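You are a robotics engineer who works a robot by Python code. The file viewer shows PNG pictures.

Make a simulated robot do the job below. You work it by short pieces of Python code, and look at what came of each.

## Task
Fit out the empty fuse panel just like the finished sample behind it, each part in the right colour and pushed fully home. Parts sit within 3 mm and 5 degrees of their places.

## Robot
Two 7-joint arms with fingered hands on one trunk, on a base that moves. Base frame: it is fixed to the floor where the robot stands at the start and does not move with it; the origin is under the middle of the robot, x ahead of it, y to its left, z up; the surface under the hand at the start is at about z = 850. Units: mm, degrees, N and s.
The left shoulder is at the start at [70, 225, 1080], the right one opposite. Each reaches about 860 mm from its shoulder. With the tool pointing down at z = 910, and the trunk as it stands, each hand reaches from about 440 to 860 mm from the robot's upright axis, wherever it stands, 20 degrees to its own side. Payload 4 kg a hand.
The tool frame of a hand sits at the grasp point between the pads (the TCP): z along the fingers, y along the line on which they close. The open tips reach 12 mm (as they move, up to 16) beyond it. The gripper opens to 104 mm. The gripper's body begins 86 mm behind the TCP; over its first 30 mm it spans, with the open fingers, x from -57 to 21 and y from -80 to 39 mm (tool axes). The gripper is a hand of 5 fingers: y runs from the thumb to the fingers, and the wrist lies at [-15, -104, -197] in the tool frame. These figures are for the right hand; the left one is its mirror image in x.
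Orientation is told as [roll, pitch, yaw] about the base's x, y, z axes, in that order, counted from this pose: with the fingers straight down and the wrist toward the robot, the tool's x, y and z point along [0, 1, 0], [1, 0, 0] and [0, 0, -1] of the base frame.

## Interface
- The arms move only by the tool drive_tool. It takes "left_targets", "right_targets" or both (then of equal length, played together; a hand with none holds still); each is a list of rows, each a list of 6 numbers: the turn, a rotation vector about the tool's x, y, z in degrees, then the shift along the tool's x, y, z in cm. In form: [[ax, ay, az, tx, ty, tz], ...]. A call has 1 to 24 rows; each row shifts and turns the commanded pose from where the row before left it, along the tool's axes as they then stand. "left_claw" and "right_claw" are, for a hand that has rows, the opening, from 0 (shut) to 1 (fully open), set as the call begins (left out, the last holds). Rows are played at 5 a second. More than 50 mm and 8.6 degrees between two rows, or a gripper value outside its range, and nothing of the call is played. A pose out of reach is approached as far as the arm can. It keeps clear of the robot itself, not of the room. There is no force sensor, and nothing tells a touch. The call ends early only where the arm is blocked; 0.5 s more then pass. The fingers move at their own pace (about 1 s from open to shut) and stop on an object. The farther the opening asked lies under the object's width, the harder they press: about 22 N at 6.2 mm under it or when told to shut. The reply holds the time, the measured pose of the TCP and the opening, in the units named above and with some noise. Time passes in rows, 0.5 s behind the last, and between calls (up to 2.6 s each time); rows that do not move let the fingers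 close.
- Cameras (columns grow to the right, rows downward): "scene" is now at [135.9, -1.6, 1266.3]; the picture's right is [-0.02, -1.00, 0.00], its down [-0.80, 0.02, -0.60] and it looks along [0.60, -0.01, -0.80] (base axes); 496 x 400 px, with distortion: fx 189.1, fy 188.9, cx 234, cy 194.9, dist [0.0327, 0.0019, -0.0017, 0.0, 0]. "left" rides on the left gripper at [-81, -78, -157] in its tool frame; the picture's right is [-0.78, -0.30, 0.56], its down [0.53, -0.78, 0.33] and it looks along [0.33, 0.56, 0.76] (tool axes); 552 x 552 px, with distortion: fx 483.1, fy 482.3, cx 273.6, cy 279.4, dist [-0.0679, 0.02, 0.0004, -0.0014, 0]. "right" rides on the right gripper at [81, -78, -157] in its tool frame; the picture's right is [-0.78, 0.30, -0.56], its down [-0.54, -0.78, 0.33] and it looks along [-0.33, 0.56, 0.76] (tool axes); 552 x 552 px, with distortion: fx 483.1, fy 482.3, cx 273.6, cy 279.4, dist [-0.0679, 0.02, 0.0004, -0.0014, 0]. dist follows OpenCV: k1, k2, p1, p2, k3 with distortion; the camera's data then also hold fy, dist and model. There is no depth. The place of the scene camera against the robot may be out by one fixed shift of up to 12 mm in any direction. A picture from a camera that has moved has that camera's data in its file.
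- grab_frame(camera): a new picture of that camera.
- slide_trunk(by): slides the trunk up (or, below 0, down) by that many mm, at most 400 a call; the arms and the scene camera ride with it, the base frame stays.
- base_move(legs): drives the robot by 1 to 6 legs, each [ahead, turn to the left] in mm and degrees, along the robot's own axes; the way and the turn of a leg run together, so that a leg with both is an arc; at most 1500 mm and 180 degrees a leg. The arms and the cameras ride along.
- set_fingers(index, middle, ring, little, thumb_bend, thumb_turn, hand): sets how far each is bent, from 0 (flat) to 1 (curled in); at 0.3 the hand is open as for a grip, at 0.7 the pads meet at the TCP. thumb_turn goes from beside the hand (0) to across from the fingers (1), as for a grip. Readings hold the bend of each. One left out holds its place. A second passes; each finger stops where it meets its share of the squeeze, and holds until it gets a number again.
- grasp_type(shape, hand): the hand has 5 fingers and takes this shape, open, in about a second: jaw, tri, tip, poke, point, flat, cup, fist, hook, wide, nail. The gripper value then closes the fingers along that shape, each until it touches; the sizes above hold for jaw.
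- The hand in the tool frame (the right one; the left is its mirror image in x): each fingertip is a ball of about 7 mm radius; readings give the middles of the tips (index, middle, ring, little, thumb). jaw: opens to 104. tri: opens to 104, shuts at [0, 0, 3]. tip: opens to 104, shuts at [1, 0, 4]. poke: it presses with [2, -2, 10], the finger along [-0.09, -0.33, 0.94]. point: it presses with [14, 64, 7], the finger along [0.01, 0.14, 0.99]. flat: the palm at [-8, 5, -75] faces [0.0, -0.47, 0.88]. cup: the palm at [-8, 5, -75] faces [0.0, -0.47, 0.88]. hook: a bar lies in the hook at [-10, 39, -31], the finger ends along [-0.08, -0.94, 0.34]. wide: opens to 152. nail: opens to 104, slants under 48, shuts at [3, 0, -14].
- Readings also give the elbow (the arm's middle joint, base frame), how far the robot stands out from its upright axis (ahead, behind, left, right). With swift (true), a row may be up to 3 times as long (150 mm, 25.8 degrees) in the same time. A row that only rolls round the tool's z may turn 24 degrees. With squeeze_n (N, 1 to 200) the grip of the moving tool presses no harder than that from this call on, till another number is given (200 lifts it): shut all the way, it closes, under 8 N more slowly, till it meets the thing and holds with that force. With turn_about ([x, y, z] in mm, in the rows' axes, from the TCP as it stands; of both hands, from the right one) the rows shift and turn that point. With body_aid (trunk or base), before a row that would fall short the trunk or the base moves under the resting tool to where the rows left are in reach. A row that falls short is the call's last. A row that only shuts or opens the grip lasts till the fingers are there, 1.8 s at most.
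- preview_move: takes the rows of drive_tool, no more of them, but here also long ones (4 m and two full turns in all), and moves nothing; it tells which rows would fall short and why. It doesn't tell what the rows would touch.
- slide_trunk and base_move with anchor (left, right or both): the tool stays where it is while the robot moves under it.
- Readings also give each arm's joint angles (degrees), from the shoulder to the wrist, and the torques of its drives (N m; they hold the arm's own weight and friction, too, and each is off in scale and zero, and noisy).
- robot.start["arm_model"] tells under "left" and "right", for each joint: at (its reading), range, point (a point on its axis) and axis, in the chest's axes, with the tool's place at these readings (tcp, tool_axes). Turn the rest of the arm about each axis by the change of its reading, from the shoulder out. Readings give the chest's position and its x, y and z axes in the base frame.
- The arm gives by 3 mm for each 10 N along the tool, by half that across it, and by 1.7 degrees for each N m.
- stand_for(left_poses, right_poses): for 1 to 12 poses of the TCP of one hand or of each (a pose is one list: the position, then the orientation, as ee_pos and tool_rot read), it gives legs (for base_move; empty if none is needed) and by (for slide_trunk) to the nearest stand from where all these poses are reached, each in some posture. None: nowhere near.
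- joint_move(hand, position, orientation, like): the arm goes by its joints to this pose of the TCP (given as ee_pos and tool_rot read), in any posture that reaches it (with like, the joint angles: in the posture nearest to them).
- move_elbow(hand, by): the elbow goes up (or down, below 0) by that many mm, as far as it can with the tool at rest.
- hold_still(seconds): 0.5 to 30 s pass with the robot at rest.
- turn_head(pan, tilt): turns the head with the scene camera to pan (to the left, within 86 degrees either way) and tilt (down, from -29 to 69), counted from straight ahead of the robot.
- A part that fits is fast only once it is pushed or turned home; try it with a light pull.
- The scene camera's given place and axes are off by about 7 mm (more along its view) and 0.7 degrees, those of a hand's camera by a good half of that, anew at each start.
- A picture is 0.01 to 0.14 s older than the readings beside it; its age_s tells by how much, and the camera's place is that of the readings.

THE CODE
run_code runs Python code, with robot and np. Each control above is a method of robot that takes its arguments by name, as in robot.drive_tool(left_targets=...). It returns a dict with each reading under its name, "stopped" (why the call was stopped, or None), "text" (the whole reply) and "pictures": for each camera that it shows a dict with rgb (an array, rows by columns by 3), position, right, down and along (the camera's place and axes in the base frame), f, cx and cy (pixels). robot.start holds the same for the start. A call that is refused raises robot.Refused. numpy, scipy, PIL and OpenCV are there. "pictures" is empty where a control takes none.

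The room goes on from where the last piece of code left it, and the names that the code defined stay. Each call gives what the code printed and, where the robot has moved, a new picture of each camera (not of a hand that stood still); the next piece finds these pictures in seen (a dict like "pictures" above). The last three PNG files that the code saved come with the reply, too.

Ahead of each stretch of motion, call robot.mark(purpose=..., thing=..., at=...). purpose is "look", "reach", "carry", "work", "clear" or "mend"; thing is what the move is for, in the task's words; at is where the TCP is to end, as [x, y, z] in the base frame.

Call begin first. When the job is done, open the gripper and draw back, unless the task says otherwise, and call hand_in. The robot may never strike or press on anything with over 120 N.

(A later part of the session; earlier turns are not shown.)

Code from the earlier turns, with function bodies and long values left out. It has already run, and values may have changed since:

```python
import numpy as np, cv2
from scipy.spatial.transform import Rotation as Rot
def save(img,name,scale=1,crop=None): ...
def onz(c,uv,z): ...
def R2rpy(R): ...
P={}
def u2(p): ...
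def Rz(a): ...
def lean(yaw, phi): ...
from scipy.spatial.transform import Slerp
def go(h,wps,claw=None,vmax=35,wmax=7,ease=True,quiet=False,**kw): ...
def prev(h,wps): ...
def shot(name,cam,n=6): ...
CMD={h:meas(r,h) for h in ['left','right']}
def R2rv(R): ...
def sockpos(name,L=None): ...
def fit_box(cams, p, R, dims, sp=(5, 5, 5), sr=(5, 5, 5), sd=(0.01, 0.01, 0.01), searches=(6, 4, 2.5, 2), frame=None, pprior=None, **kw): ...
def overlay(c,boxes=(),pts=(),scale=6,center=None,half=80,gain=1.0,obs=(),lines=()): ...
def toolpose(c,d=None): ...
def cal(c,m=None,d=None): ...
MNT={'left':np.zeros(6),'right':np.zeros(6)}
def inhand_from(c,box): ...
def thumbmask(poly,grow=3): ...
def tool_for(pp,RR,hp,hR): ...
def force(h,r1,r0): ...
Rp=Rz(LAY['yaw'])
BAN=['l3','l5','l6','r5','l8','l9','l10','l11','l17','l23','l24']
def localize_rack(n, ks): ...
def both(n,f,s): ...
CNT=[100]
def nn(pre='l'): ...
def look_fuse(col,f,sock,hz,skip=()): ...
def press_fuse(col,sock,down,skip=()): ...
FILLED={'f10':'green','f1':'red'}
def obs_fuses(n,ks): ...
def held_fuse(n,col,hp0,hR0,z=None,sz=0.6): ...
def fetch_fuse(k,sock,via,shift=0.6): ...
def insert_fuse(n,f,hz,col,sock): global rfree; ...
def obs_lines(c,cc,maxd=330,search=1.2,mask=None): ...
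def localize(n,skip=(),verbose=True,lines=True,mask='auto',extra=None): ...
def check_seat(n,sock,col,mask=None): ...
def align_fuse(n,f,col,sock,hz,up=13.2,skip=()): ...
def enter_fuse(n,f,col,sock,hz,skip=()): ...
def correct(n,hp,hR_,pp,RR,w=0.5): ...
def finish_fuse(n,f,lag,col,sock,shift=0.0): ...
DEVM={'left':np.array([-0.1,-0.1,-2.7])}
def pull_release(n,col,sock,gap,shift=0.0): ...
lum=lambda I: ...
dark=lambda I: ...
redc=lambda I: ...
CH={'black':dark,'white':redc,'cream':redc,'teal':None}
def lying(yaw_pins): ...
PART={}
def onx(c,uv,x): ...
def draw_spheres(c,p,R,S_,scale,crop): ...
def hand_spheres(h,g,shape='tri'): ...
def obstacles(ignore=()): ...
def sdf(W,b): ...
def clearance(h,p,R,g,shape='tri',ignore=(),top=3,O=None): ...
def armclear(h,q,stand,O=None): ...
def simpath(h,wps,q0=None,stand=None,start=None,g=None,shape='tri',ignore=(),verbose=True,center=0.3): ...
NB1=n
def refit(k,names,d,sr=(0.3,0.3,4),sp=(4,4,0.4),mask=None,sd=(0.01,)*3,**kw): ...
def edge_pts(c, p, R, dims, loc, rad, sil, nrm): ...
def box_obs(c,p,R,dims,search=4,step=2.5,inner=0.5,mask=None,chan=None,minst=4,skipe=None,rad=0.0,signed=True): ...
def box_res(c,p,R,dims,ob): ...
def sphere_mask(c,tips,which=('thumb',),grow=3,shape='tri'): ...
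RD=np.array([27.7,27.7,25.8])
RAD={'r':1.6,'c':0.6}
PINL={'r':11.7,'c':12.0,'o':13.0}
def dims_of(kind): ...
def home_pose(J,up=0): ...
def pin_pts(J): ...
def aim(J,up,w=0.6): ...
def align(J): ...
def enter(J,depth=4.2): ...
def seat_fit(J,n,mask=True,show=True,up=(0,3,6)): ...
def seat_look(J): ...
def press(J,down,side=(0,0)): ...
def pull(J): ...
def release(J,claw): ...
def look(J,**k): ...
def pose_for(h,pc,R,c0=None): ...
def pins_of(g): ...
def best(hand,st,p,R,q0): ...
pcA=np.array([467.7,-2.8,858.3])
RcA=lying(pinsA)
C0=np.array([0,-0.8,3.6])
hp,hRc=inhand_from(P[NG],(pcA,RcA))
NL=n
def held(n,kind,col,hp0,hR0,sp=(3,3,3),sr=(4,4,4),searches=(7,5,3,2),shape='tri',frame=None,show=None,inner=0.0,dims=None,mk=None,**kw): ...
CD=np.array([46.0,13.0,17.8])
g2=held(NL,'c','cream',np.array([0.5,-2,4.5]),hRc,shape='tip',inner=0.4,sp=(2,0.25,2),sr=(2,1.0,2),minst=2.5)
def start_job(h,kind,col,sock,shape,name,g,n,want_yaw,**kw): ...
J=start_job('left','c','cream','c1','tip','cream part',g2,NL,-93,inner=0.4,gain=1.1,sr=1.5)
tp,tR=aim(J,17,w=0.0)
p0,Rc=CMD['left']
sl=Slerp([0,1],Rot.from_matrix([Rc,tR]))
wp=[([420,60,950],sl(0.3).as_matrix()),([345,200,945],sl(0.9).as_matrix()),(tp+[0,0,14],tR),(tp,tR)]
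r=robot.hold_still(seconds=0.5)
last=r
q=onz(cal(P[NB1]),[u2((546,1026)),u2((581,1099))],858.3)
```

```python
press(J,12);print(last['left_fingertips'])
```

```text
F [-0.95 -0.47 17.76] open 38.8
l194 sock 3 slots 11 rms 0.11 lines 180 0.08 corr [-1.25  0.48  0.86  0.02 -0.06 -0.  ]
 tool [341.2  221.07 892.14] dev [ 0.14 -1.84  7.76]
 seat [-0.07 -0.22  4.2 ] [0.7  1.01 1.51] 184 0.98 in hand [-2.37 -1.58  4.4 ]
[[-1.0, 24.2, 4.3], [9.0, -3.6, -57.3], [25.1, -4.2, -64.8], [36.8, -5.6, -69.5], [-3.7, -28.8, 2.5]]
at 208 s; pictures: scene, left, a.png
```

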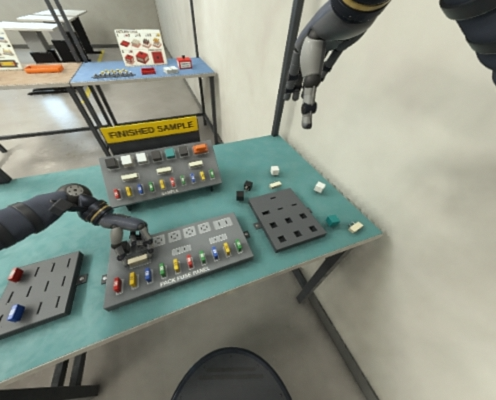

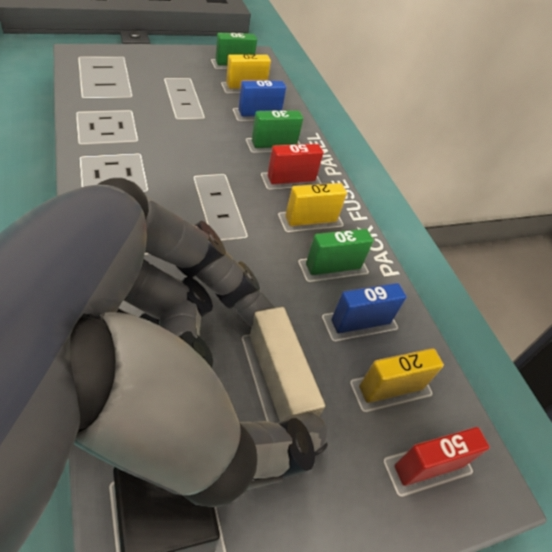

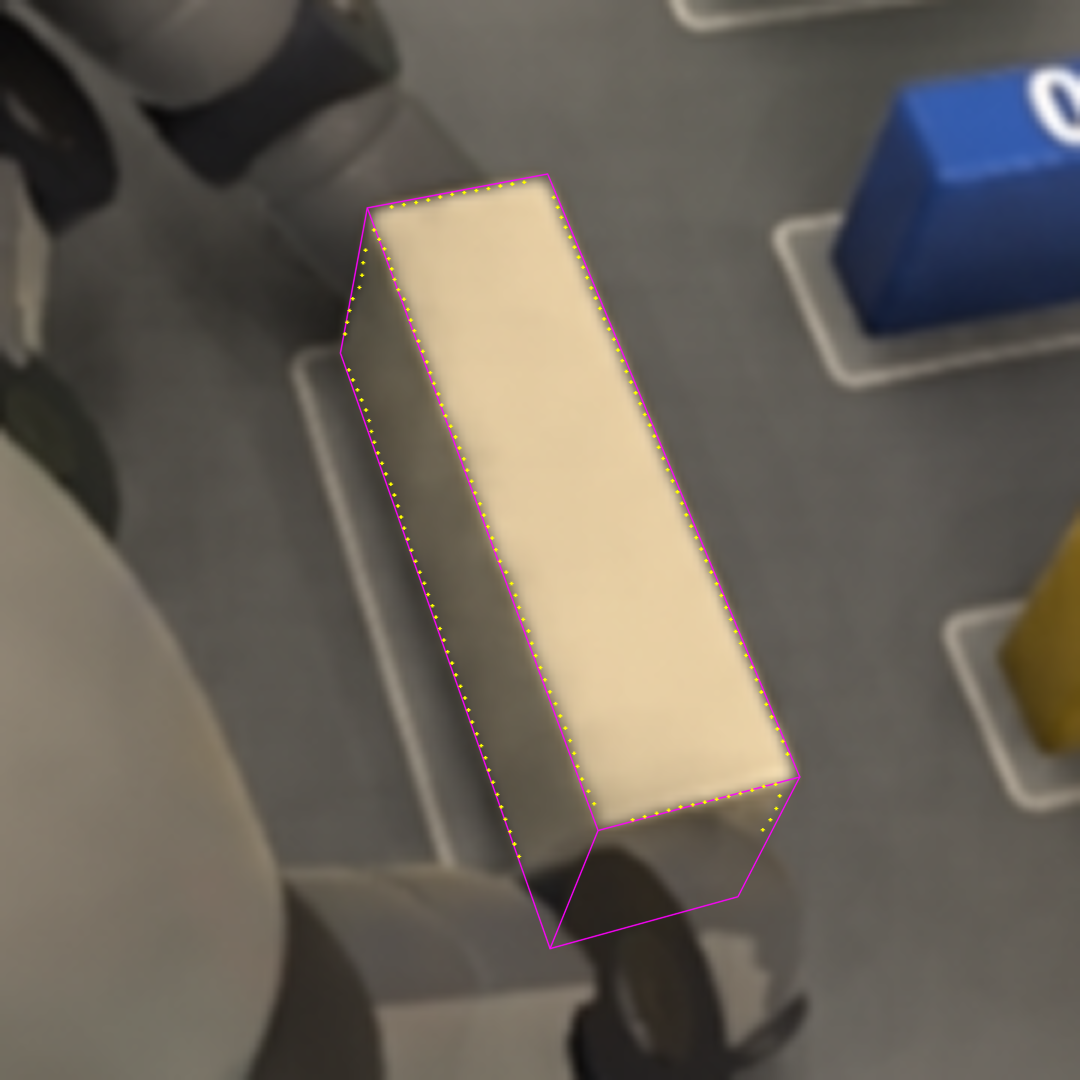

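```python
print(clearance('left',np.array([341.5,221,887.0]),CMD['left'][1],27,'tip',top=4))
press(J,10,side=(0.5,0));print(last['left_fingertips'])
```

```text
[(-0.4, 'panel', 'thumb0'), (0.6, 'r1', 'thumb1'), (24.8, 'table', 'thumb0'), (29.3, 'f3', 'index0')]
 F [-0.85  0.12 28.25] open 39.1
l195 sock 4 slots 12 rms 0.07 lines 188 0.08 corr [-1.24 -0.16  0.68  0.02 -0.   -0.02]
 tool [341.75 220.97 886.29] dev [ 0.19 -1.94 11.92]
 seat [-0.75 -0.11 -0.52] [0.   5.72 1.77] 174 0.89 in hand [-4.05 -1.75  4.48]
[[-1.9, 25.4, 3.6], [8.6, -2.4, -58.9], [25.1, -4.2, -64.8], [36.8, -5.6, -69.5], [-4.2, -28.2, 3.2]]
at 209 s; pictures: scene, left, a.png
```

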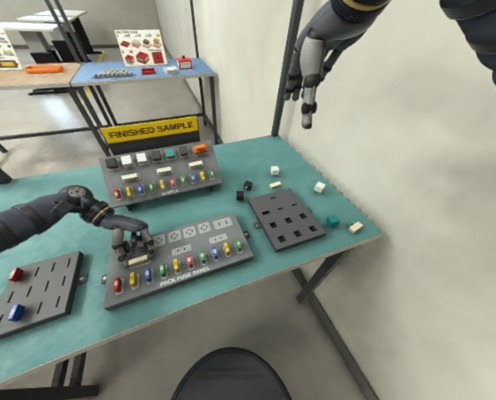

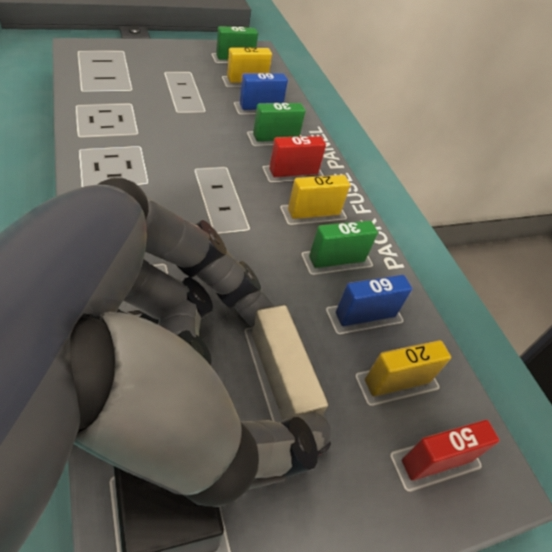

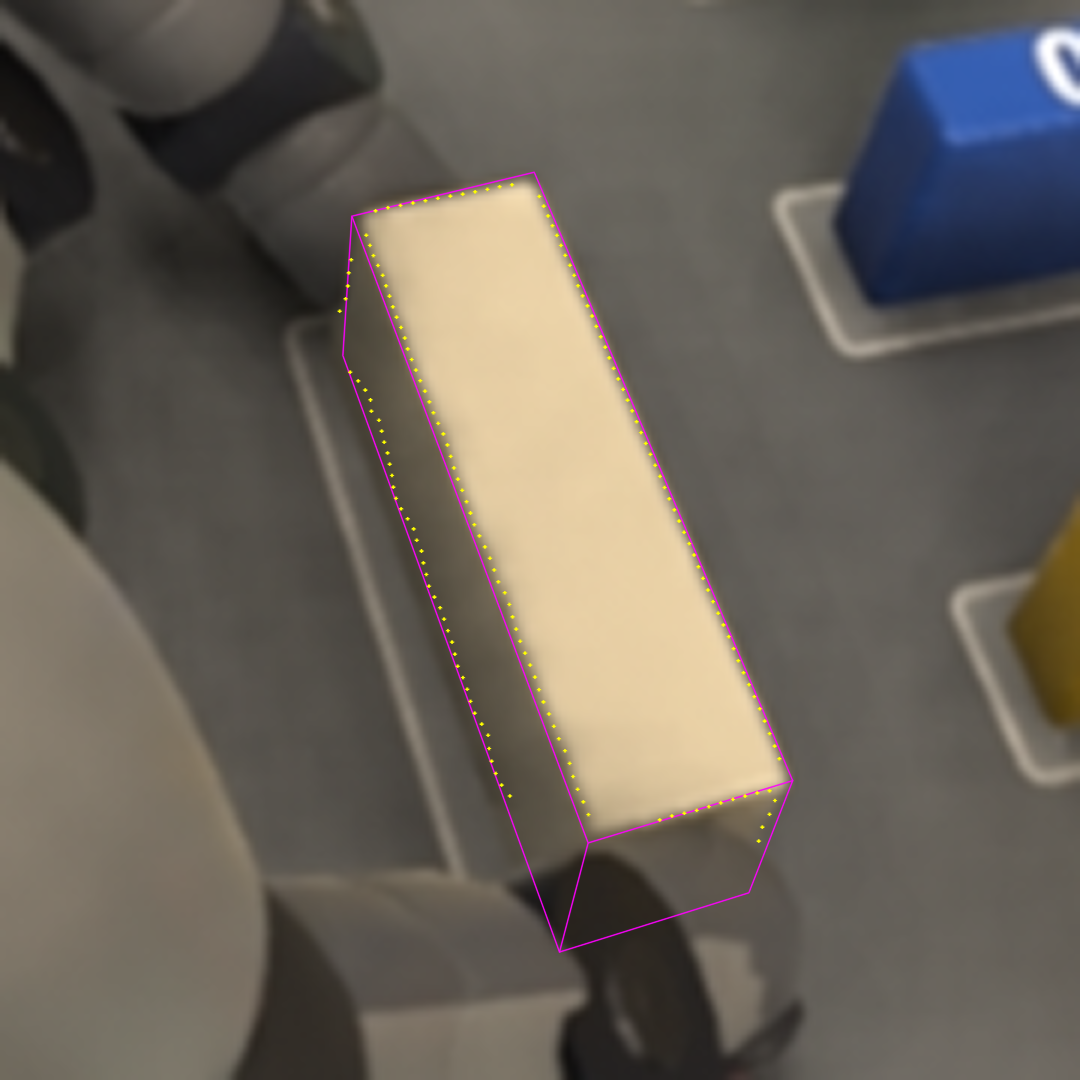

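```python
def seat_fit(J,n,mask=True,show=True,up=(0,3,6)):
    c=P[n];cc=cal(c);p,R=home_pose(J);d=dims_of(J['kind']);best=None
    mk=sphere_mask(c,c['tips'],('thumb',),3 if J['kind']!='c' else -3,J['shape']) if mask else None
    sk=(lambda a,b:a[2]<0 and b[2]<0) if J['kind']=='c' or J['col']=='white' else None
    for u in up:
        g=fit_box([cc],p+[0,0,u],R,d,sp=(0.25,0.25,4),sr=(0.6,0.6,1.5),chan=CH[J['col']],mask=mk,rad=RAD[J['kind']],inner=J.get('inner',0.25),step=2,searches=(7,5,3,2),signed=J.get('signed',True),minst=J.get('minst',2.5),skipe=sk)
        if best is None or g['inl']*g['n']>best['inl']*best['n']: best=g
    g=best;J['gap']=(g['p']-p)[2]
    print(' seat',((g['p']-p)@Rp).round(2),R2rv(g['R']@R.T),g['n'],round(g['inl'],2),'in hand',inhand_from(c,(g['p'],g['R']))[0])
    if show: save(overlay(cc,[(g['p'],g['R'],d)],half=90,scale=6,gain=J.get('gain',1.3),obs=g['obs']),'a.png')
seat_fit(J,J['n'])
def pull(J,extra=0):
    h=J['h'];p0,Rc=CMD[h];J['zt']=toolpose(P[J['n']])[0][2]-J['z0']+extra;g0=J['gap']
    r=go(h,[(np.r_[p0[:2],J['zt']+5.5],Rc)],vmax=7,ease=False,quiet=True);print(' pull F',force(h,r,J['rfree'])[0])
    seat_look(J);print(' gap',round(g0,2),'->',round(J['gap'],2))
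pull(J,1.5)
```

```text
seat [-0.04  0.01 -0.4 ] [0.04 0.17 1.77] 141 0.97 in hand [-3.63 -1.86  3.89]
 pull F [-1.02  0.21 -9.45]
l196 sock 4 slots 12 rms 0.08 lines 180 0.08 corr [-2.19  0.51  0.34  0.02 -0.03  0.02]
 tool [339.84 221.91 891.  ] dev [-1.73 -0.99 -0.81]
 seat [-0.03  0.   -0.43] [0.2  0.18 1.58] 139 0.94 in hand [ 1.14 -1.07  5.84]
 gap -0.4 -> -0.43
at 210 s; pictures: scene, left, a.png
```

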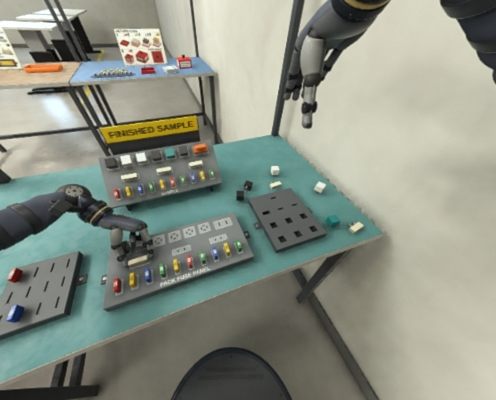

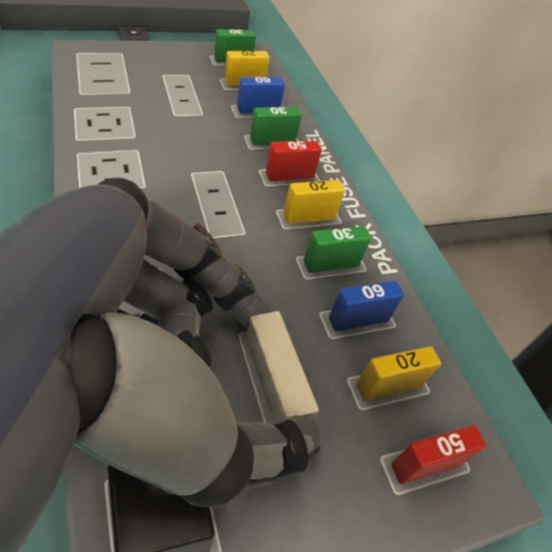

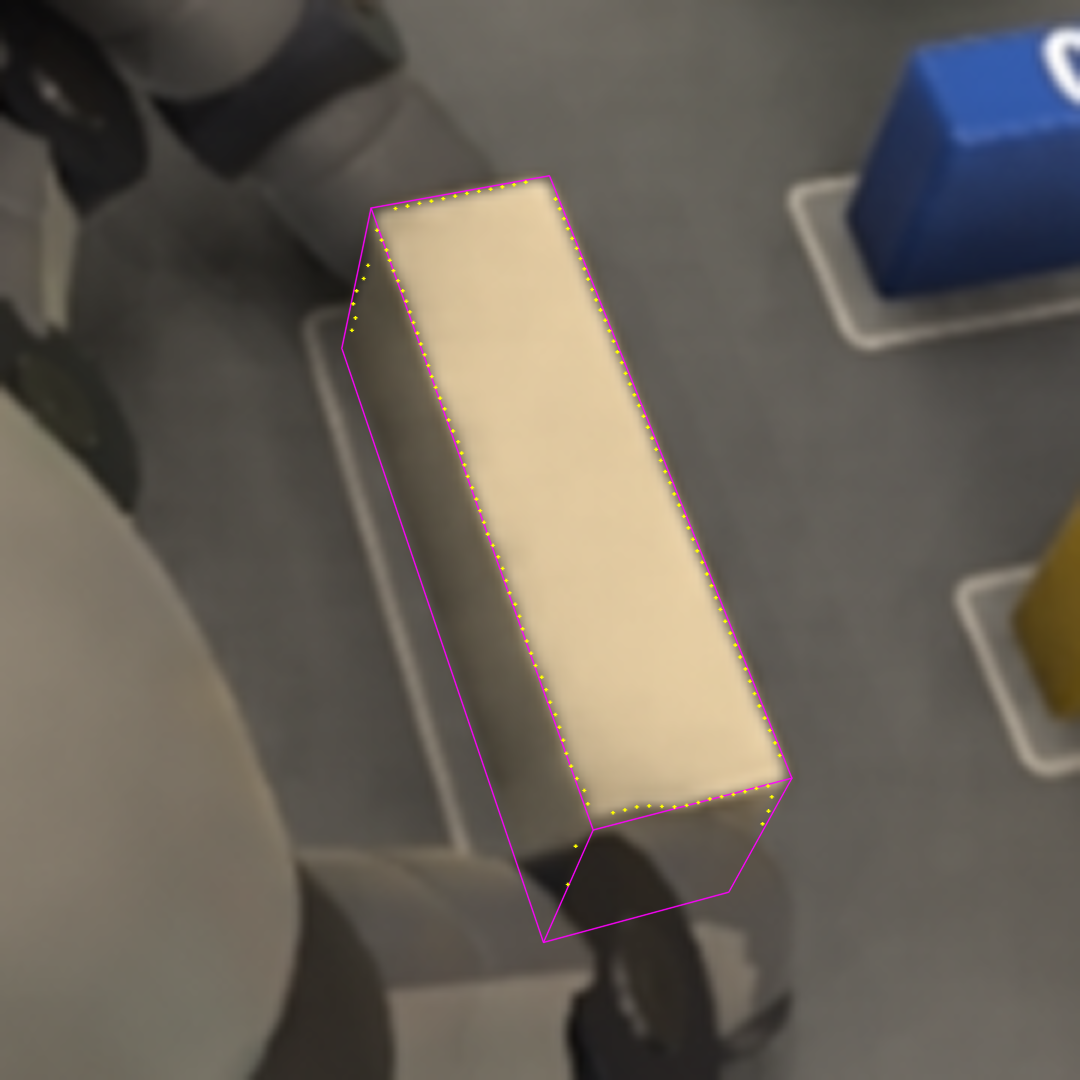

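```python
via=release(J,0.54)
r=go('left',[via,(via[0]+[0,-15,40],via[1])],vmax=25)
n=nn();shot(n,'left',8);localize(n,tuple(FILLED));seat_fit(J,n)
for s_ in FILLED:
    if s_[0]=='f': print(s_,check_seat(n,s_,FILLED[s_]))
for k in ['b2','b3','w1','w2']: refit(k,['r6'],RD,rad=1.6,inner=0.2)
fb=refit('cB',['r6'],CD,rad=0.6,inner=0.2);fc=refit('cC',['r6'],CD,rad=0.6,inner=0.2,mask=thumbmask([(150,490),(230,470),(280,500),(275,522),(200,551),(150,551)],2))
print(pins_of(fb),pins_of(fc))
save(overlay(cal(P['r6']),[(fb['p'],fb['R'],CD),(fc['p'],fc['R'],CD)],center=(230,410),half=142,scale=4),'b.png')
```

```text
t=211.7 left pos [341.1 207.  953.4] rot [-45.2, -1.0, -92.1] dev [-0.5 -0.9  1.1] rdev [ 0.1 -0.2 -0.1] open 57.1 q [61.7, 62.8, -70.7, 92.8, 134.1, -82.6, -33.4] elb [281.6, 531.2, 1114.2] chestz 1187.3 stopped None
l197 sock 1 slots 6 rms 0.24 lines 118 0.09 corr [-1.06 -0.01  0.53  0.01  0.01 -0.02]
 seat [-0.    0.08 -0.36] [-0.15  0.06  0.86] 51 0.94 in hand [ 44.82 -18.19  50.5 ]
f10 (array([-0.02, -0.  ,  0.47]), array([-0.2, -0.3, -0.1]), 38, 0.71)
f1 (array([-0.03,  0.11, -0.08]), array([0.1, 0.4, 0.2]), 65, 0.91)
f2 (array([ 0.02, -0.06, -0.43]), array([-0. ,  0.5,  0.2]), 85, 0.94)
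f3 (array([-0.07,  0.03,  0.34]), array([-0.4, -0.1,  0.4]), 73, 0.84)
f4 (array([ 0.03, -0.07,  0.49]), array([-0.8,  0.1,  0.2]), 72, 0.75)
f5 (array([ 0.04, -0.06,  0.46]), array([-1.2,  0.2,  0. ]), 74, 0.93)
f6 (array([ 0.04, -0.05,  0.68]), array([-0.9,  0.1, -0. ]), 69, 0.84)
f7 (array([ 0.02, -0.03,  0.62]), array([-1.1,  0. , -0. ]), 61, 0.82)
f8 (array([ 0.01, -0.02,  1.28]), array([ 0.2, -0. , -0. ]), 60, 0.83)
f9 (array([ 0.03, -0.02,  1.31]), array([-0.4,  0.3, -0. ]), 57, 0.82)
b2 [ 466.1  -131.47  876.83] moved [-0.07  0.71  0.05] [ 0.02  0.05 -0.22] [27.7 27.7 25.8] 49 1.0
b3 [ 513.26 -188.41  866.25] moved [ 0.25  0.6  -0.  ] [-0.03 -0.01 -0.64] [27.7 27.7 25.8] 42 0.88
w1 [ 545.68 -329.28  876.84] moved [0.81 1.24 0.04] [ 0.02  0.   -0.11] [27.7 27.7 25.8] 39 1.0
w2 [ 389.79 -434.8   876.83] moved [0.04 2.18 0.03] [ 0.02 -0.03  2.16] [27.7 27.7 25.8] 39 1.0
cB [ 481.42 -296.19  858.4 ] moved [-0.06  1.69  0.  ] [-0.   -0.   -2.06] [46.  13.  17.8] 40 1.0
cC [ 204.15 -430.6   858.44] moved [-2.85 -5.6   0.04] [-0.    0.02  2.94] [46.  13.  17.8] 35 0.89
1.456446358847844 8.938316674790132
at 212 s; pictures: scene, left, a.png, b.png
```

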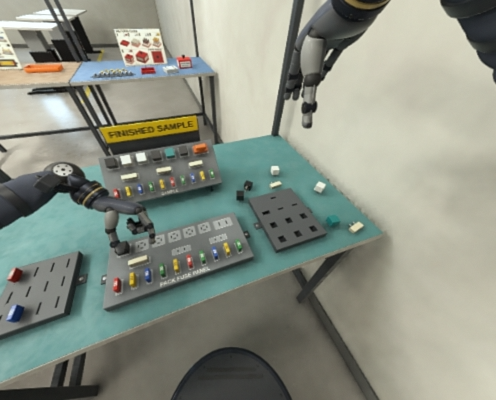

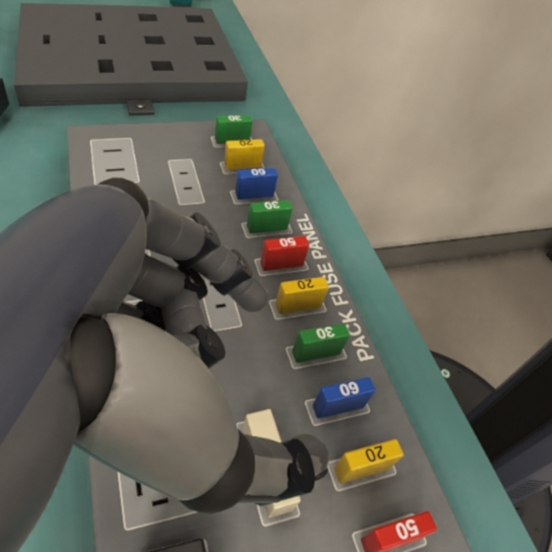

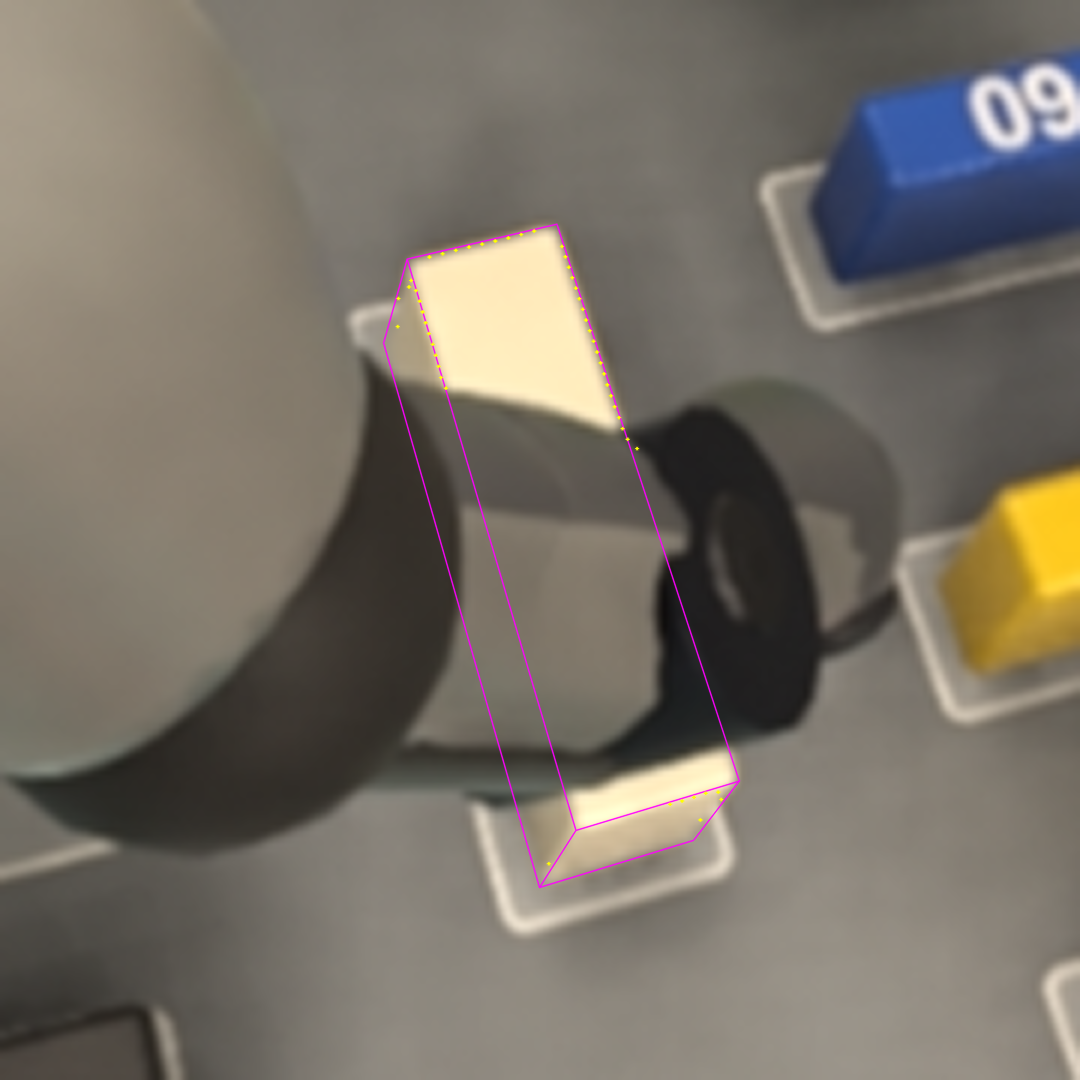

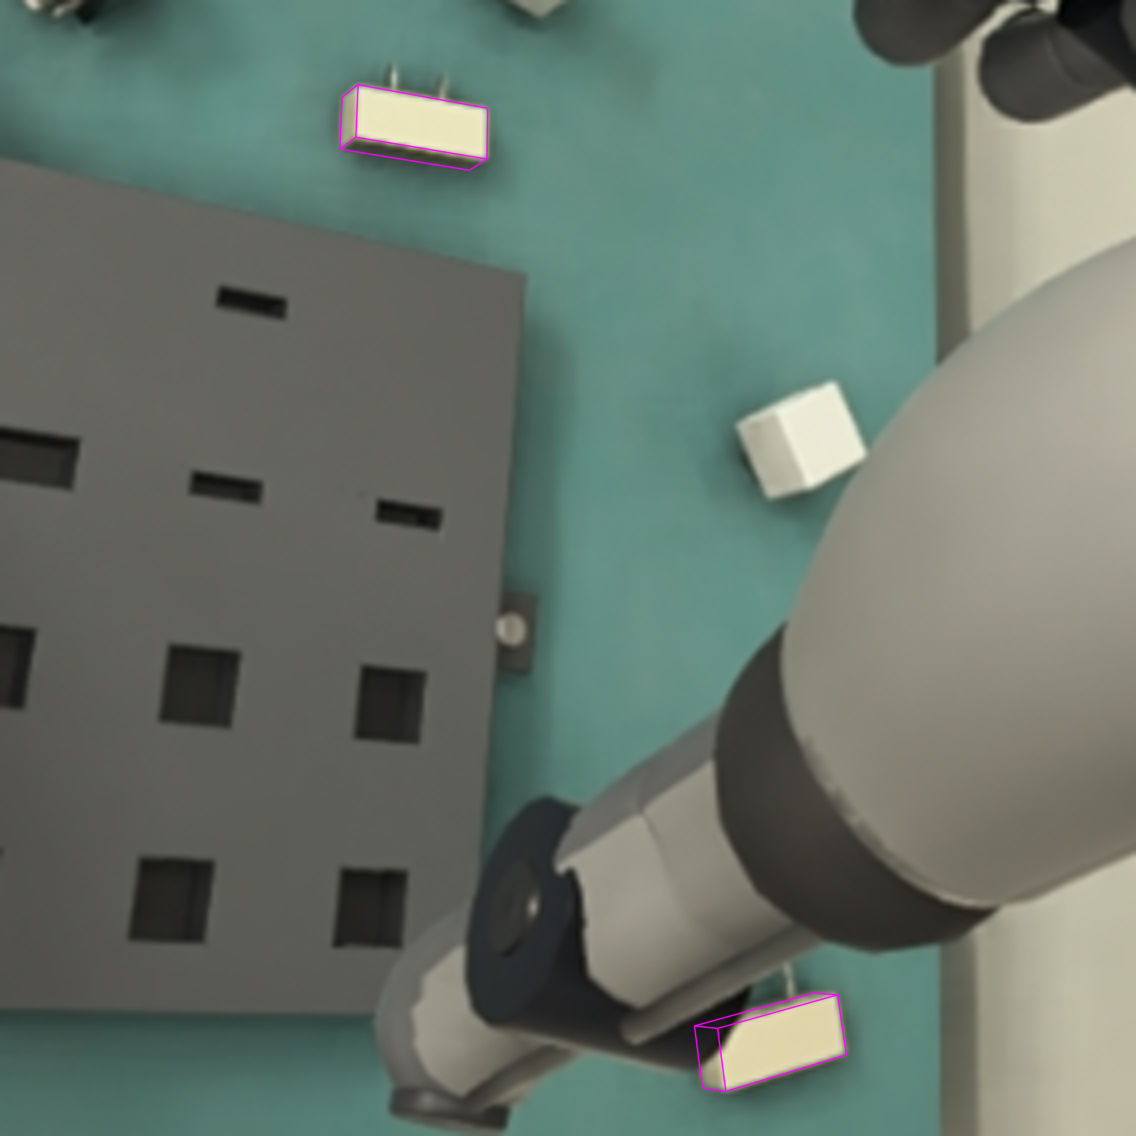

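```python
import inspect
np.set_printoptions(suppress=True,precision=2,linewidth=160)
print(last['text'])
print(C0, hRc, PINL, RAD, DEVM, MNT, CNT, BAN)
for s in ['c1','c2','c3','r1','r2','r3','r4','r5','r6','o','f1','f8','f9','f10']:
    try: print(s,sockpos(s))
    except Exception as e: print(s,e)
print({k:(v if not isinstance(v,dict) else '..') for k,v in J.items()})
s=robot.grab_frame(camera='scene'); 
print(type(s), s.keys())
```

```text
t: 211.7
left_ee_pos: [341.1, 207.0, 953.4]
left_tool_rot: [-45.2, -1.0, -92.1]
left_opening: 57.1
left_shape: tip
left_bend: [0.48, 0.93, 0.95, 0.96, 0.47, 1.0]
left_fingertips: [[0.1, 34.8, 4.3], [7.9, -3.8, -47.7], [24.7, -7.2, -55.4], [35.9, -8.2, -61.8], [0.5, -37.1, 2.2]]
left_joint angles: [61.7, 62.8, -70.7, 92.8, 134.1, -82.6, -33.4]
left_joint torques: [11.77, 3.19, 6.2, 0.84, 1.47, 0.04, 0.09]
left_elbow: [281.6, 531.2, 1114.2]
right_ee_pos: [302.8, -158.0, 1246.5]
right_tool_rot: [0.1, -0.1, -21.7]
right_opening: 103.4
right_shape: jaw
right_bend: [0.3, 0.3, 0.3, 0.3, 0.3, 0.97]
right_fingertips: [[5.6, 57.5, 2.9], [-10.8, 59.1, 4.5], [-27.9, 58.9, -0.7], [-43.0, 57.0, -18.8], [-0.1, -58.4, 2.3]]
right_joint angles: [105.0, 33.4, -59.4, 105.6, -103.8, 111.6, -115.4]
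right_joint torques: [15.21, -2.13, 6.61, -1.27, -0.83, -0.4, 0.1]
right_elbow: [62.7, -351.3, 1267.5]
left joints allow a turn about the tool's z of: [60.0, -210.0]
trunk travel left (down, up): [-684.0, 256.0]
robot x, y, heading: [-109.8, 139.3, -21.7]
stands out: [571.0, 270.0, 581.0, 468.0]
chest position: [-110.0, 140.1, 1187.3]
chest axes: [[0.9285, -0.3712, -0.0002], [0.3712, 0.9285, -0.0001], [0.0002, 0.0, 1.0]]
head pan, tilt: [0.1, 45.0]
[ 0.  -0.8  3.6] [[-0.    0.68 -0.73]
 [ 1.    0.    0.  ]
 [ 0.   -0.73 -0.68]] {'r': 11.7, 'c': 12.033953526571059, 'o': 13.0} {'r': 1.6, 'c': 0.6} {'left': array([-1. , -1.6,  1. ])} {'left': array([ 1.21, -0.69,  2.18,  0.22, -0.33,  0.27]), 'right': array([-0.81, -1.33, -2.4 ,  0.1 , -0.13,  0.26])} [197] ['l3', 'l5', 'l6', 'r5', 'l8', 'l9', 'l10', 'l11', 'l17', 'l23', 'l24']
c1 [336.55 223.02 877.6 ]
c2 [330.57 113.19 877.6 ]
c3 [324.59   3.36 877.6 ]
r1 [391.7  261.05 877.6 ]
r2 [389.2  215.12 877.6 ]
r3 [386.7  169.19 877.6 ]
r4 [384.2  123.27 877.6 ]
r5 [381.7   77.34 877.6 ]
r6 [379.2   31.41 877.6 ]
o [372.86 -29.32 877.6 ]
f1 [291.15 273.07 877.6 ]
f8 [277.83  28.4  877.6 ]
f9 [275.92  -6.55 877.6 ]
f10 [274.02 -41.51 877.6 ]
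{'h': 'left', 'kind': 'c', 'col': 'cream', 'sock': 'c1', 'shape': 'tip', 'name': 'cream part', 'hp': array([-0.49, -1.94,  4.86]), 'hp0': array([ 0.53, -1.9 ,  4.16]), 'hR': array([[ 0.01,  0.71, -0.71],
       [ 1.  ,  0.01,  0.03],
       [ 0.02, -0.71, -0.71]]), 'n': 'l196', 'inner': 0.4, 'gain': 1.1, 'sr': 1.0, 'yaw': 270, 'g': '..', 'err': np.float64(0.4428744377065849), 'tipz': np.float64(-2.7037341981575835), 'gap': np.float64(-0.3603274229718636), 'lagz': np.float64(2.5616418977061812), 'rfree': '..', 'z0': np.float64(1.4779945263188665), 'lag': np.float64(1.0836473713873147), 'F': array([-0.85,  0.12, 28.25]), 'zt': np.float64(886.3136818579037)}
<class 'dict'> dict_keys(['stopped', 'text', 'taken', 'pictures'])
at 212 s; pictures: none, as the robot has not moved
```

```python
for cam in ['scene','left','right']:
    s=robot.grab_frame(camera=cam)
    save(s['pictures'][cam]['rgb'],cam+'.png',scale=2 if cam=='scene' else 1.5)
print(sorted(P.keys())[-30:])
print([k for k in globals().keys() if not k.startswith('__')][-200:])
```

```text
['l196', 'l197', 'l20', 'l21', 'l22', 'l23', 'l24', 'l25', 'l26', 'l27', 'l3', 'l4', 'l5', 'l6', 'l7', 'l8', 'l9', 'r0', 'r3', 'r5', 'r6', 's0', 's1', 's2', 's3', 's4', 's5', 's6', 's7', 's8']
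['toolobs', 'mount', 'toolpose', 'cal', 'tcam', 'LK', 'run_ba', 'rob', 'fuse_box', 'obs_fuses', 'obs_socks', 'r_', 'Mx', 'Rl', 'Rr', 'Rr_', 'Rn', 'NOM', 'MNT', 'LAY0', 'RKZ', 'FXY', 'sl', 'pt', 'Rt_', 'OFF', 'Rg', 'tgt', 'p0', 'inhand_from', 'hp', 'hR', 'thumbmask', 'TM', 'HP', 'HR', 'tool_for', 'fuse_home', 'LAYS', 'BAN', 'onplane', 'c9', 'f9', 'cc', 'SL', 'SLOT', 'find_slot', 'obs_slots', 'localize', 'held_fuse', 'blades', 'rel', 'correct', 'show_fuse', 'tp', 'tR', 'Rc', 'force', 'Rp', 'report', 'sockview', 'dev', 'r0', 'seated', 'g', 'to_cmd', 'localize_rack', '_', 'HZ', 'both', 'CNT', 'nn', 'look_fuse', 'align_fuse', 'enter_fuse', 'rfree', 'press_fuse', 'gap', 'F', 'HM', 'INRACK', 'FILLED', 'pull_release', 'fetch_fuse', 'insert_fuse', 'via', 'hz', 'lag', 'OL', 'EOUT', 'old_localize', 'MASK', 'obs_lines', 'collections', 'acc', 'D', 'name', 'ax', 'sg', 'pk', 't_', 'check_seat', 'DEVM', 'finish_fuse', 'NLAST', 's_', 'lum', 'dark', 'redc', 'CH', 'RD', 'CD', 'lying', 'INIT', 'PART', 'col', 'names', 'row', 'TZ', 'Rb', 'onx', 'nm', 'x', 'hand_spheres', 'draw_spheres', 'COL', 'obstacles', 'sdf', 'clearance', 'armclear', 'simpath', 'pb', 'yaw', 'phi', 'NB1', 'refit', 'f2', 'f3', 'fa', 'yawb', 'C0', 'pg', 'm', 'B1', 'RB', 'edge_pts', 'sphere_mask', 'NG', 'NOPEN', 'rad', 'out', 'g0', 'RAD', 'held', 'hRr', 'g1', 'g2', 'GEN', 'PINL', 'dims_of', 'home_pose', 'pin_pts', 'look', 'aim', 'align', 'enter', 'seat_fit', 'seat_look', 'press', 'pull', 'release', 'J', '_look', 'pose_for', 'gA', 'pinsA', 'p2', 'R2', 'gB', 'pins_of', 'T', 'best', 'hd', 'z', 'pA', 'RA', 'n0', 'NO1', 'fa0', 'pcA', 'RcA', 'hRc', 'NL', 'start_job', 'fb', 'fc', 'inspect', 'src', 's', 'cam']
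at 212 s; pictures: scene.png, left.png, right.png
```

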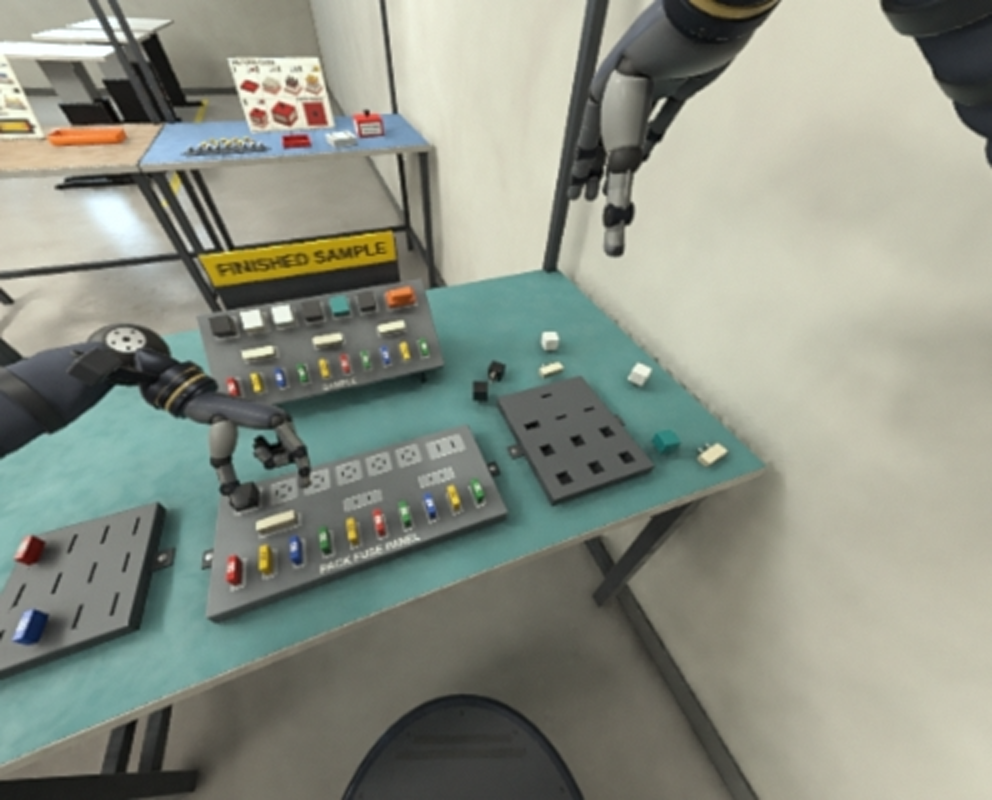

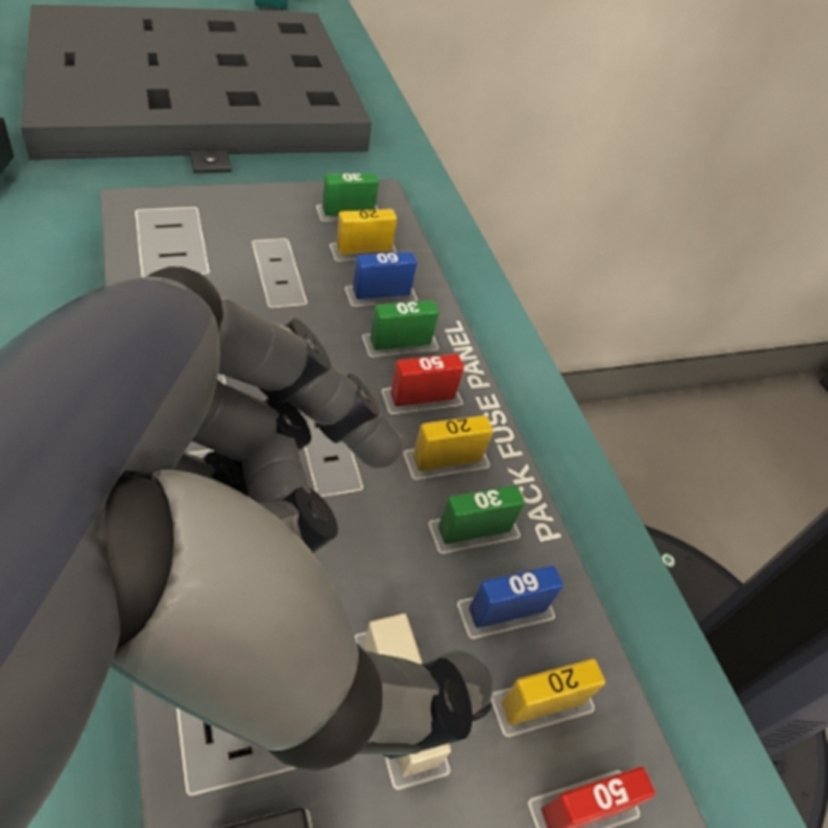

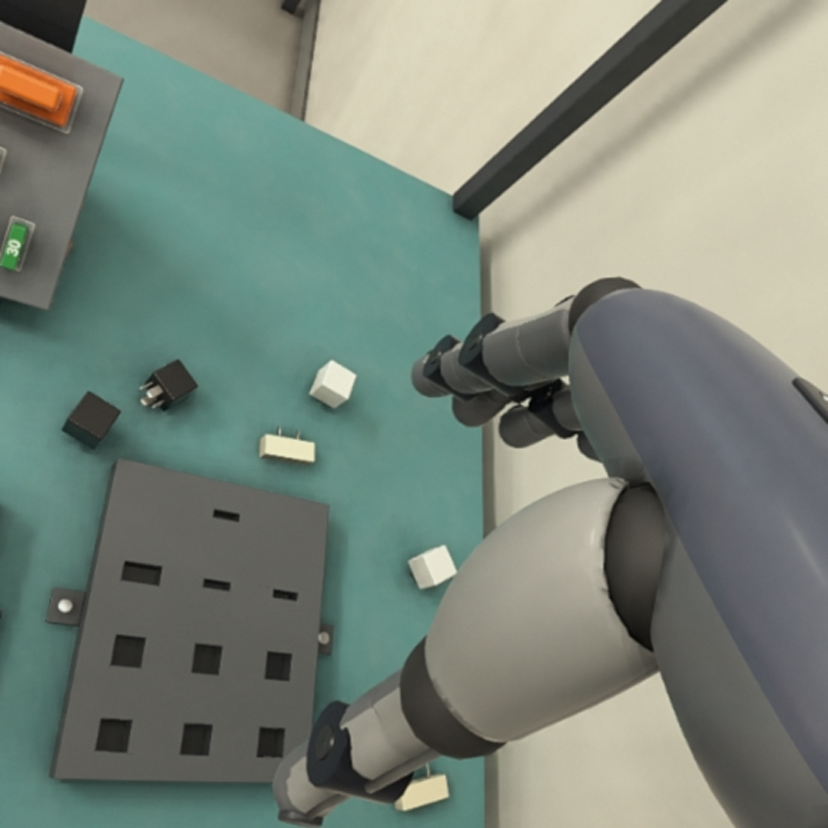

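```python
for k,f in (('cB',fb),('cC',fc)):
    PART[k].update(p=f['p'].copy(),R=f['R'].copy(),d=CD.copy())
def cream_pick(k,phi=-44):
    g=PART[k];pc=g['p']+1.8*g['R'][:,2]+[0,0,1.7]
    return pose_for('left',pc,lean(pins_of(g)-90,phi))
def cream_ins(s,up=15):
    return pose_for('left',sockpos(s)+[0,0,8.9+1.8+up],lean(-93,46))
T={'cB':cream_pick('cB'),'c2':cream_ins('c2'),'cC':cream_pick('cC'),'c3':cream_ins('c3')}
for k,v in T.items(): print(k,v[0],R2rpy(v[1]))
q0=np.array(last['left_joint angles'])
import time
t0=time.time()
for adv in (0,60):
  for hd in (-30,-38,-46,-54,-62,-70):
    for z in (1140,1188,1240):
        x,y=-110+adv*np.cos(np.radians((hd-21.7)/2)),140+adv*np.sin(np.radians((hd-21.7)/2))
        print(adv,hd,z,{k:best('left',(x,y,hd,z),*v,q0) for k,v in T.items()})
print(time.time()-t0)
```

```text
cB [ 477.14 -297.1   862.69] [ 44.     0.   -88.54]
c2 [333.11 112.25 905.8 ] [-46.   0. -93.]
cC [ 200.03 -432.05  862.73] [ 44.     0.   -81.06]
c3 [327.13   2.42 905.8 ] [-46.   0. -93.]
0 -30 1140 {'cB': (20, 107), 'c2': (35, 101), 'cC': (-108, 107), 'c3': (41, 105)}
0 -30 1188 {'cB': (18, 107), 'c2': (37, 99), 'cC': (-114, 107), 'c3': (43, 104)}
0 -30 1240 {'cB': (14, 107), 'c2': (39, 97), 'cC': (-123, 107), 'c3': (44, 102)}
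0 -38 1140 {'cB': (33, 107), 'c2': (28, 101), 'cC': (-68, 107), 'c3': (39, 106)}
0 -38 1188 {'cB': (31, 107), 'c2': (30, 99), 'cC': (-74, 107), 'c3': (40, 105)}
0 -38 1240 {'cB': (29, 107), 'c2': (32, 97), 'cC': (-283, 107), 'c3': (42, 103)}
0 -46 1140 {'cB': (46, 107), 'c2': (19, 99), 'cC': (-75, 107), 'c3': (32, 106)}
0 -46 1188 {'cB': (44, 107), 'c2': (19, 98), 'cC': (-208, 107), 'c3': (34, 105)}
0 -46 1240 {'cB': (41, 107), 'c2': (21, 97), 'cC': (-144, 107), 'c3': (36, 104)}
0 -54 1140 {'cB': (52, 107), 'c2': (13, 96), 'cC': (10, 107), 'c3': (22, 105)}
0 -54 1188 {'cB': (56, 107), 'c2': (11, 96), 'cC': (8, 107), 'c3': (22, 104)}
0 -54 1240 {'cB': (54, 107), 'c2': (7, 96), 'cC': (5, 107), 'c3': (24, 104)}
0 -62 1140 {'cB': (48, 107), 'c2': (14, 93), 'cC': (22, 107), 'c3': (13, 104)}
0 -62 1188 {'cB': (52, 107), 'c2': (13, 93), 'cC': (21, 107), 'c3': (10, 103)}
0 -62 1240 {'cB': (58, 107), 'c2': (9, 93), 'cC': (18, 107), 'c3': (6, 102)}
0 -70 1140 {'cB': (41, 107), 'c2': (16, 90), 'cC': (22, 107), 'c3': (14, 102)}
0 -70 1188 {'cB': (45, 107), 'c2': (19, 89), 'cC': (25, 107), 'c3': (22, 102)}
0 -70 1240 {'cB': (51, 107), 'c2': (16, 89), 'cC': (29, 107), 'c3': (4, 101)}
60 -30 1140 {'cB': (25, 107), 'c2': (32, 104), 'cC': (-102, 107), 'c3': (38, 107)}
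60 -30 1188 {'cB': (24, 107), 'c2': (36, 102), 'cC': (-107, 107), 'c3': (42, 106)}
60 -30 1240 {'cB': (22, 107), 'c2': (38, 101), 'cC': (-100, 107), 'c3': (47, 105)}
60 -38 1140 {'cB': (37, 107), 'c2': (25, 102), 'cC': (-60, 107), 'c3': (32, 107)}
60 -38 1188 {'cB': (36, 107), 'c2': (27, 101), 'cC': (-66, 107), 'c3': (36, 107)}
60 -38 1240 {'cB': (34, 107), 'c2': (29, 100), 'cC': (-312, 107), 'c3': (41, 106)}
60 -46 1140 {'cB': (46, 107), 'c2': (17, 100), 'cC': (-25, 107), 'c3': (27, 107)}
60 -46 1188 {'cB': (48, 107), 'c2': (17, 99), 'cC': (-72, 107), 'c3': (30, 106)}
60 -46 1240 {'cB': (46, 107), 'c2': (16, 99), 'cC': (-12, 107), 'c3': (34, 106)}
60 -54 1140 {'cB': (42, 107), 'c2': (16, 96), 'cC': (10, 107), 'c3': (19, 106)}
60 -54 1188 {'cB': (46, 107), 'c2': (13, 97), 'cC': (9, 107), 'c3': (19, 105)}
60 -54 1240 {'cB': (51, 107), 'c2': (7, 98), 'cC': (7, 107), 'c3': (18, 105)}
60 -62 1140 {'cB': (35, 107), 'c2': (17, 92), 'cC': (19, 107), 'c3': (16, 104)}
60 -62 1188 {'cB': (39, 107), 'c2': (19, 93), 'cC': (20, 107), 'c3': (11, 104)}
60 -62 1240 {'cB': (45, 107), 'c2': (17, 94), 'cC': (19, 107), 'c3': (4, 104)}
60 -70 1140 {'cB': (28, 107), 'c2': (8, 85), 'cC': (15, 107), 'c3': (18, 102)}
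60 -70 1188 {'cB': (32, 107), 'c2': (13, 87), 'cC': (16, 107), 'c3': (17, 102)}
60 -70 1240 {'cB': (38, 107), 'c2': (16, 88), 'cC': (19, 107), 'c3': (14, 102)}
11.581676721572876
at 212 s; pictures: none, as the robot has not moved
```

```python
pB,RB_=T['cB']
for g in (0.54,0.42): print(clearance('left',pB,RB_,g,'tip',ignore=('cB',),top=5))
dh=-16.3
b=np.array([*last['robot x, y, heading'][:2],0])
p0,R0=CMD['left'];p1=b+Rz(dh)@(p0-b);R1=Rz(dh)@R0
st=(b[0],b[1],-38,1188)
print(p1,R2rpy(R1))
wps=[(np.array([385,-90,985.]),lean(-98,10)),(np.array([440,-250,950.]),lean(-90,-35)),(pB+[-18,0,45],RB_),(pB,RB_)]
simpath('left',wps,stand=st,start=(p1,R1),q0=q0,g=0.54,shape='tip',ignore=('cB',))
print(obstacles().keys())
```

```text
[(0.1, 'table', 'index0'), (8.8, 'tray', 'index1'), (50.6, 'w1', 'index0'), (77.3, 'b3', 'thumb1'), (80.9, 'w2', 'index2')]
[(0.1, 'table', 'index0'), (8.8, 'tray', 'index1'), (50.6, 'w1', 'index0'), (77.4, 'b3', 'thumb1'), (80.9, 'w2', 'index2')]
[342.67  78.46 952.31] [  0.    0.  -16.3]
  err 108.7 margin 2 q [  96.    9. -118.   50.  152. -113.  -83.] elb [ 362.   97. 1215.] cam 6
  err 102.4 margin 2 q [  83.    5.  -76.   38.  103.  -97. -105.] elb [ 349.   79. 1155.] cam 49
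  err 72.2 margin 2 q [ 101.   -1. -136.   71.   44.  -38.   50.] elb [ 329.   58. 1239.] cam 107
  err 0.0 margin 11 q [  94.   -1. -135.   63.   39.  -36.   49.] elb [ 333.   57. 1195.] cam 107
  hand (0.1, 'table', 'index0') arm (47.1, 'srelays')
dict_keys(['splate', 'sfuses', 'screams', 'srelays', 'sign', 'leg1', 'leg2', 'table', 'wall', 'panel', 'tray', 'rack', 'f10', 'f1', 'f2', 'f3', 'f4', 'f5', 'f6', 'f7', 'f8', 'f9', 'r1', 'c1', 'b2', 'b3', 'w1', 'w2', 't', 'cB', 'cC'])
at 212 s; pictures: none, as the robot has not moved
```

```python
R0=np.array([[0,1,0],[1,0,0],[0,0,-1.]]).T
import dis,types
def gl(code,acc):
    for i in dis.get_instructions(code):
        if i.opname in('LOAD_GLOBAL','STORE_GLOBAL'): acc.add(i.argval)
    for c_ in code.co_consts:
        if isinstance(c_,types.CodeType): gl(c_,acc)
    return acc
USED={}
for k_,v_ in list(globals().items()):
    if isinstance(v_,types.FunctionType) and v_.__globals__ is globals():
        for n_ in gl(v_.__code__,set()):
            if n_ in globals() and not isinstance(globals()[n_],(types.FunctionType,types.ModuleType,type)): USED.setdefault(n_,[]).append(k_)
for k_,v_ in sorted(USED.items()): print(k_,v_[:6])
print(R2rpy(CMD['left'][1]), R2rpy(lean(-93,46)))
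```

```text
AM ['fk', 'ik', 'margin', 'evalstand', 'sols']
BOXE ['box_edges']
BOXV ['box_edges', 'box_obs', 'overlay', '_look']
C0 ['pose_for']
CAMOFF ['camclear']
CD ['obstacles', 'held', 'dims_of']
CH ['refit', 'held', 'seat_fit']
CMD ['brief', 'play', 'go', 'prev', 'grip', 'shot']
CNT ['nn']
DEVM ['correct', 'pull_release']
EOUT ['obs_lines']
FD ['run_ba', 'fuse_box', 'fuse_home', 'held_fuse', 'show_fuse', 'seated']
FILLED ['pull_release', 'fetch_fuse', 'insert_fuse', 'finish_fuse', 'obstacles', 'seat_look']
FXY ['run_ba', 'fuse_box', 'fetch_fuse']
HM ['obs_fuses']
INRACK ['fetch_fuse']
LAY ['sockpos', 'find_socket', 'find_sockets', 'run_ba', 'fuse_home', 'find_slot']
LAY0 ['run_ba']
LAYS ['run_ba']
LK ['run_ba']
LOG ['play']
MASK ['localize']
MNT ['mount', 'run_ba']
NOM ['toolobs', 'mount']
P ['shot', 'nominal_mount', 'run_ba', 'obs_fuses', 'obs_socks', 'localize']
PART ['obstacles', 'refit', 'cream_pick']
PINL ['pin_pts', 'align', 'enter', '_look']
R0 ['rpy2R', 'R2rpy']
RAD ['held', 'seat_fit']
RCOL ['obs_fuses', 'fetch_fuse']
RD ['obstacles', 'held', 'dims_of']
RK ['rackpos']
RKZ ['run_ba', 'fuse_box']
Rg ['fetch_fuse']
Rp ['sockview', 'check_seat', 'seat_fit', '_look']
SLOT ['run_ba', 'find_slot', 'obs_slots', 'localize', 'old_localize']
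TM ['held_fuse', 'seated']
TZ ['obstacles']
hR ['held_fuse', 'fetch_fuse']
last ['play', 'shot', 'stand_now', 'resync', 'enter_fuse', 'insert_fuse']
rfree ['press_fuse', 'pull_release', 'insert_fuse']
robot ['grab', 'play', 'prev', 'pull_release', 'fetch_fuse', 'insert_fuse']
[-45.43  -1.1  -92.02] [-46.   0. -93.]
at 212 s; pictures: none, as the robot has not moved
```

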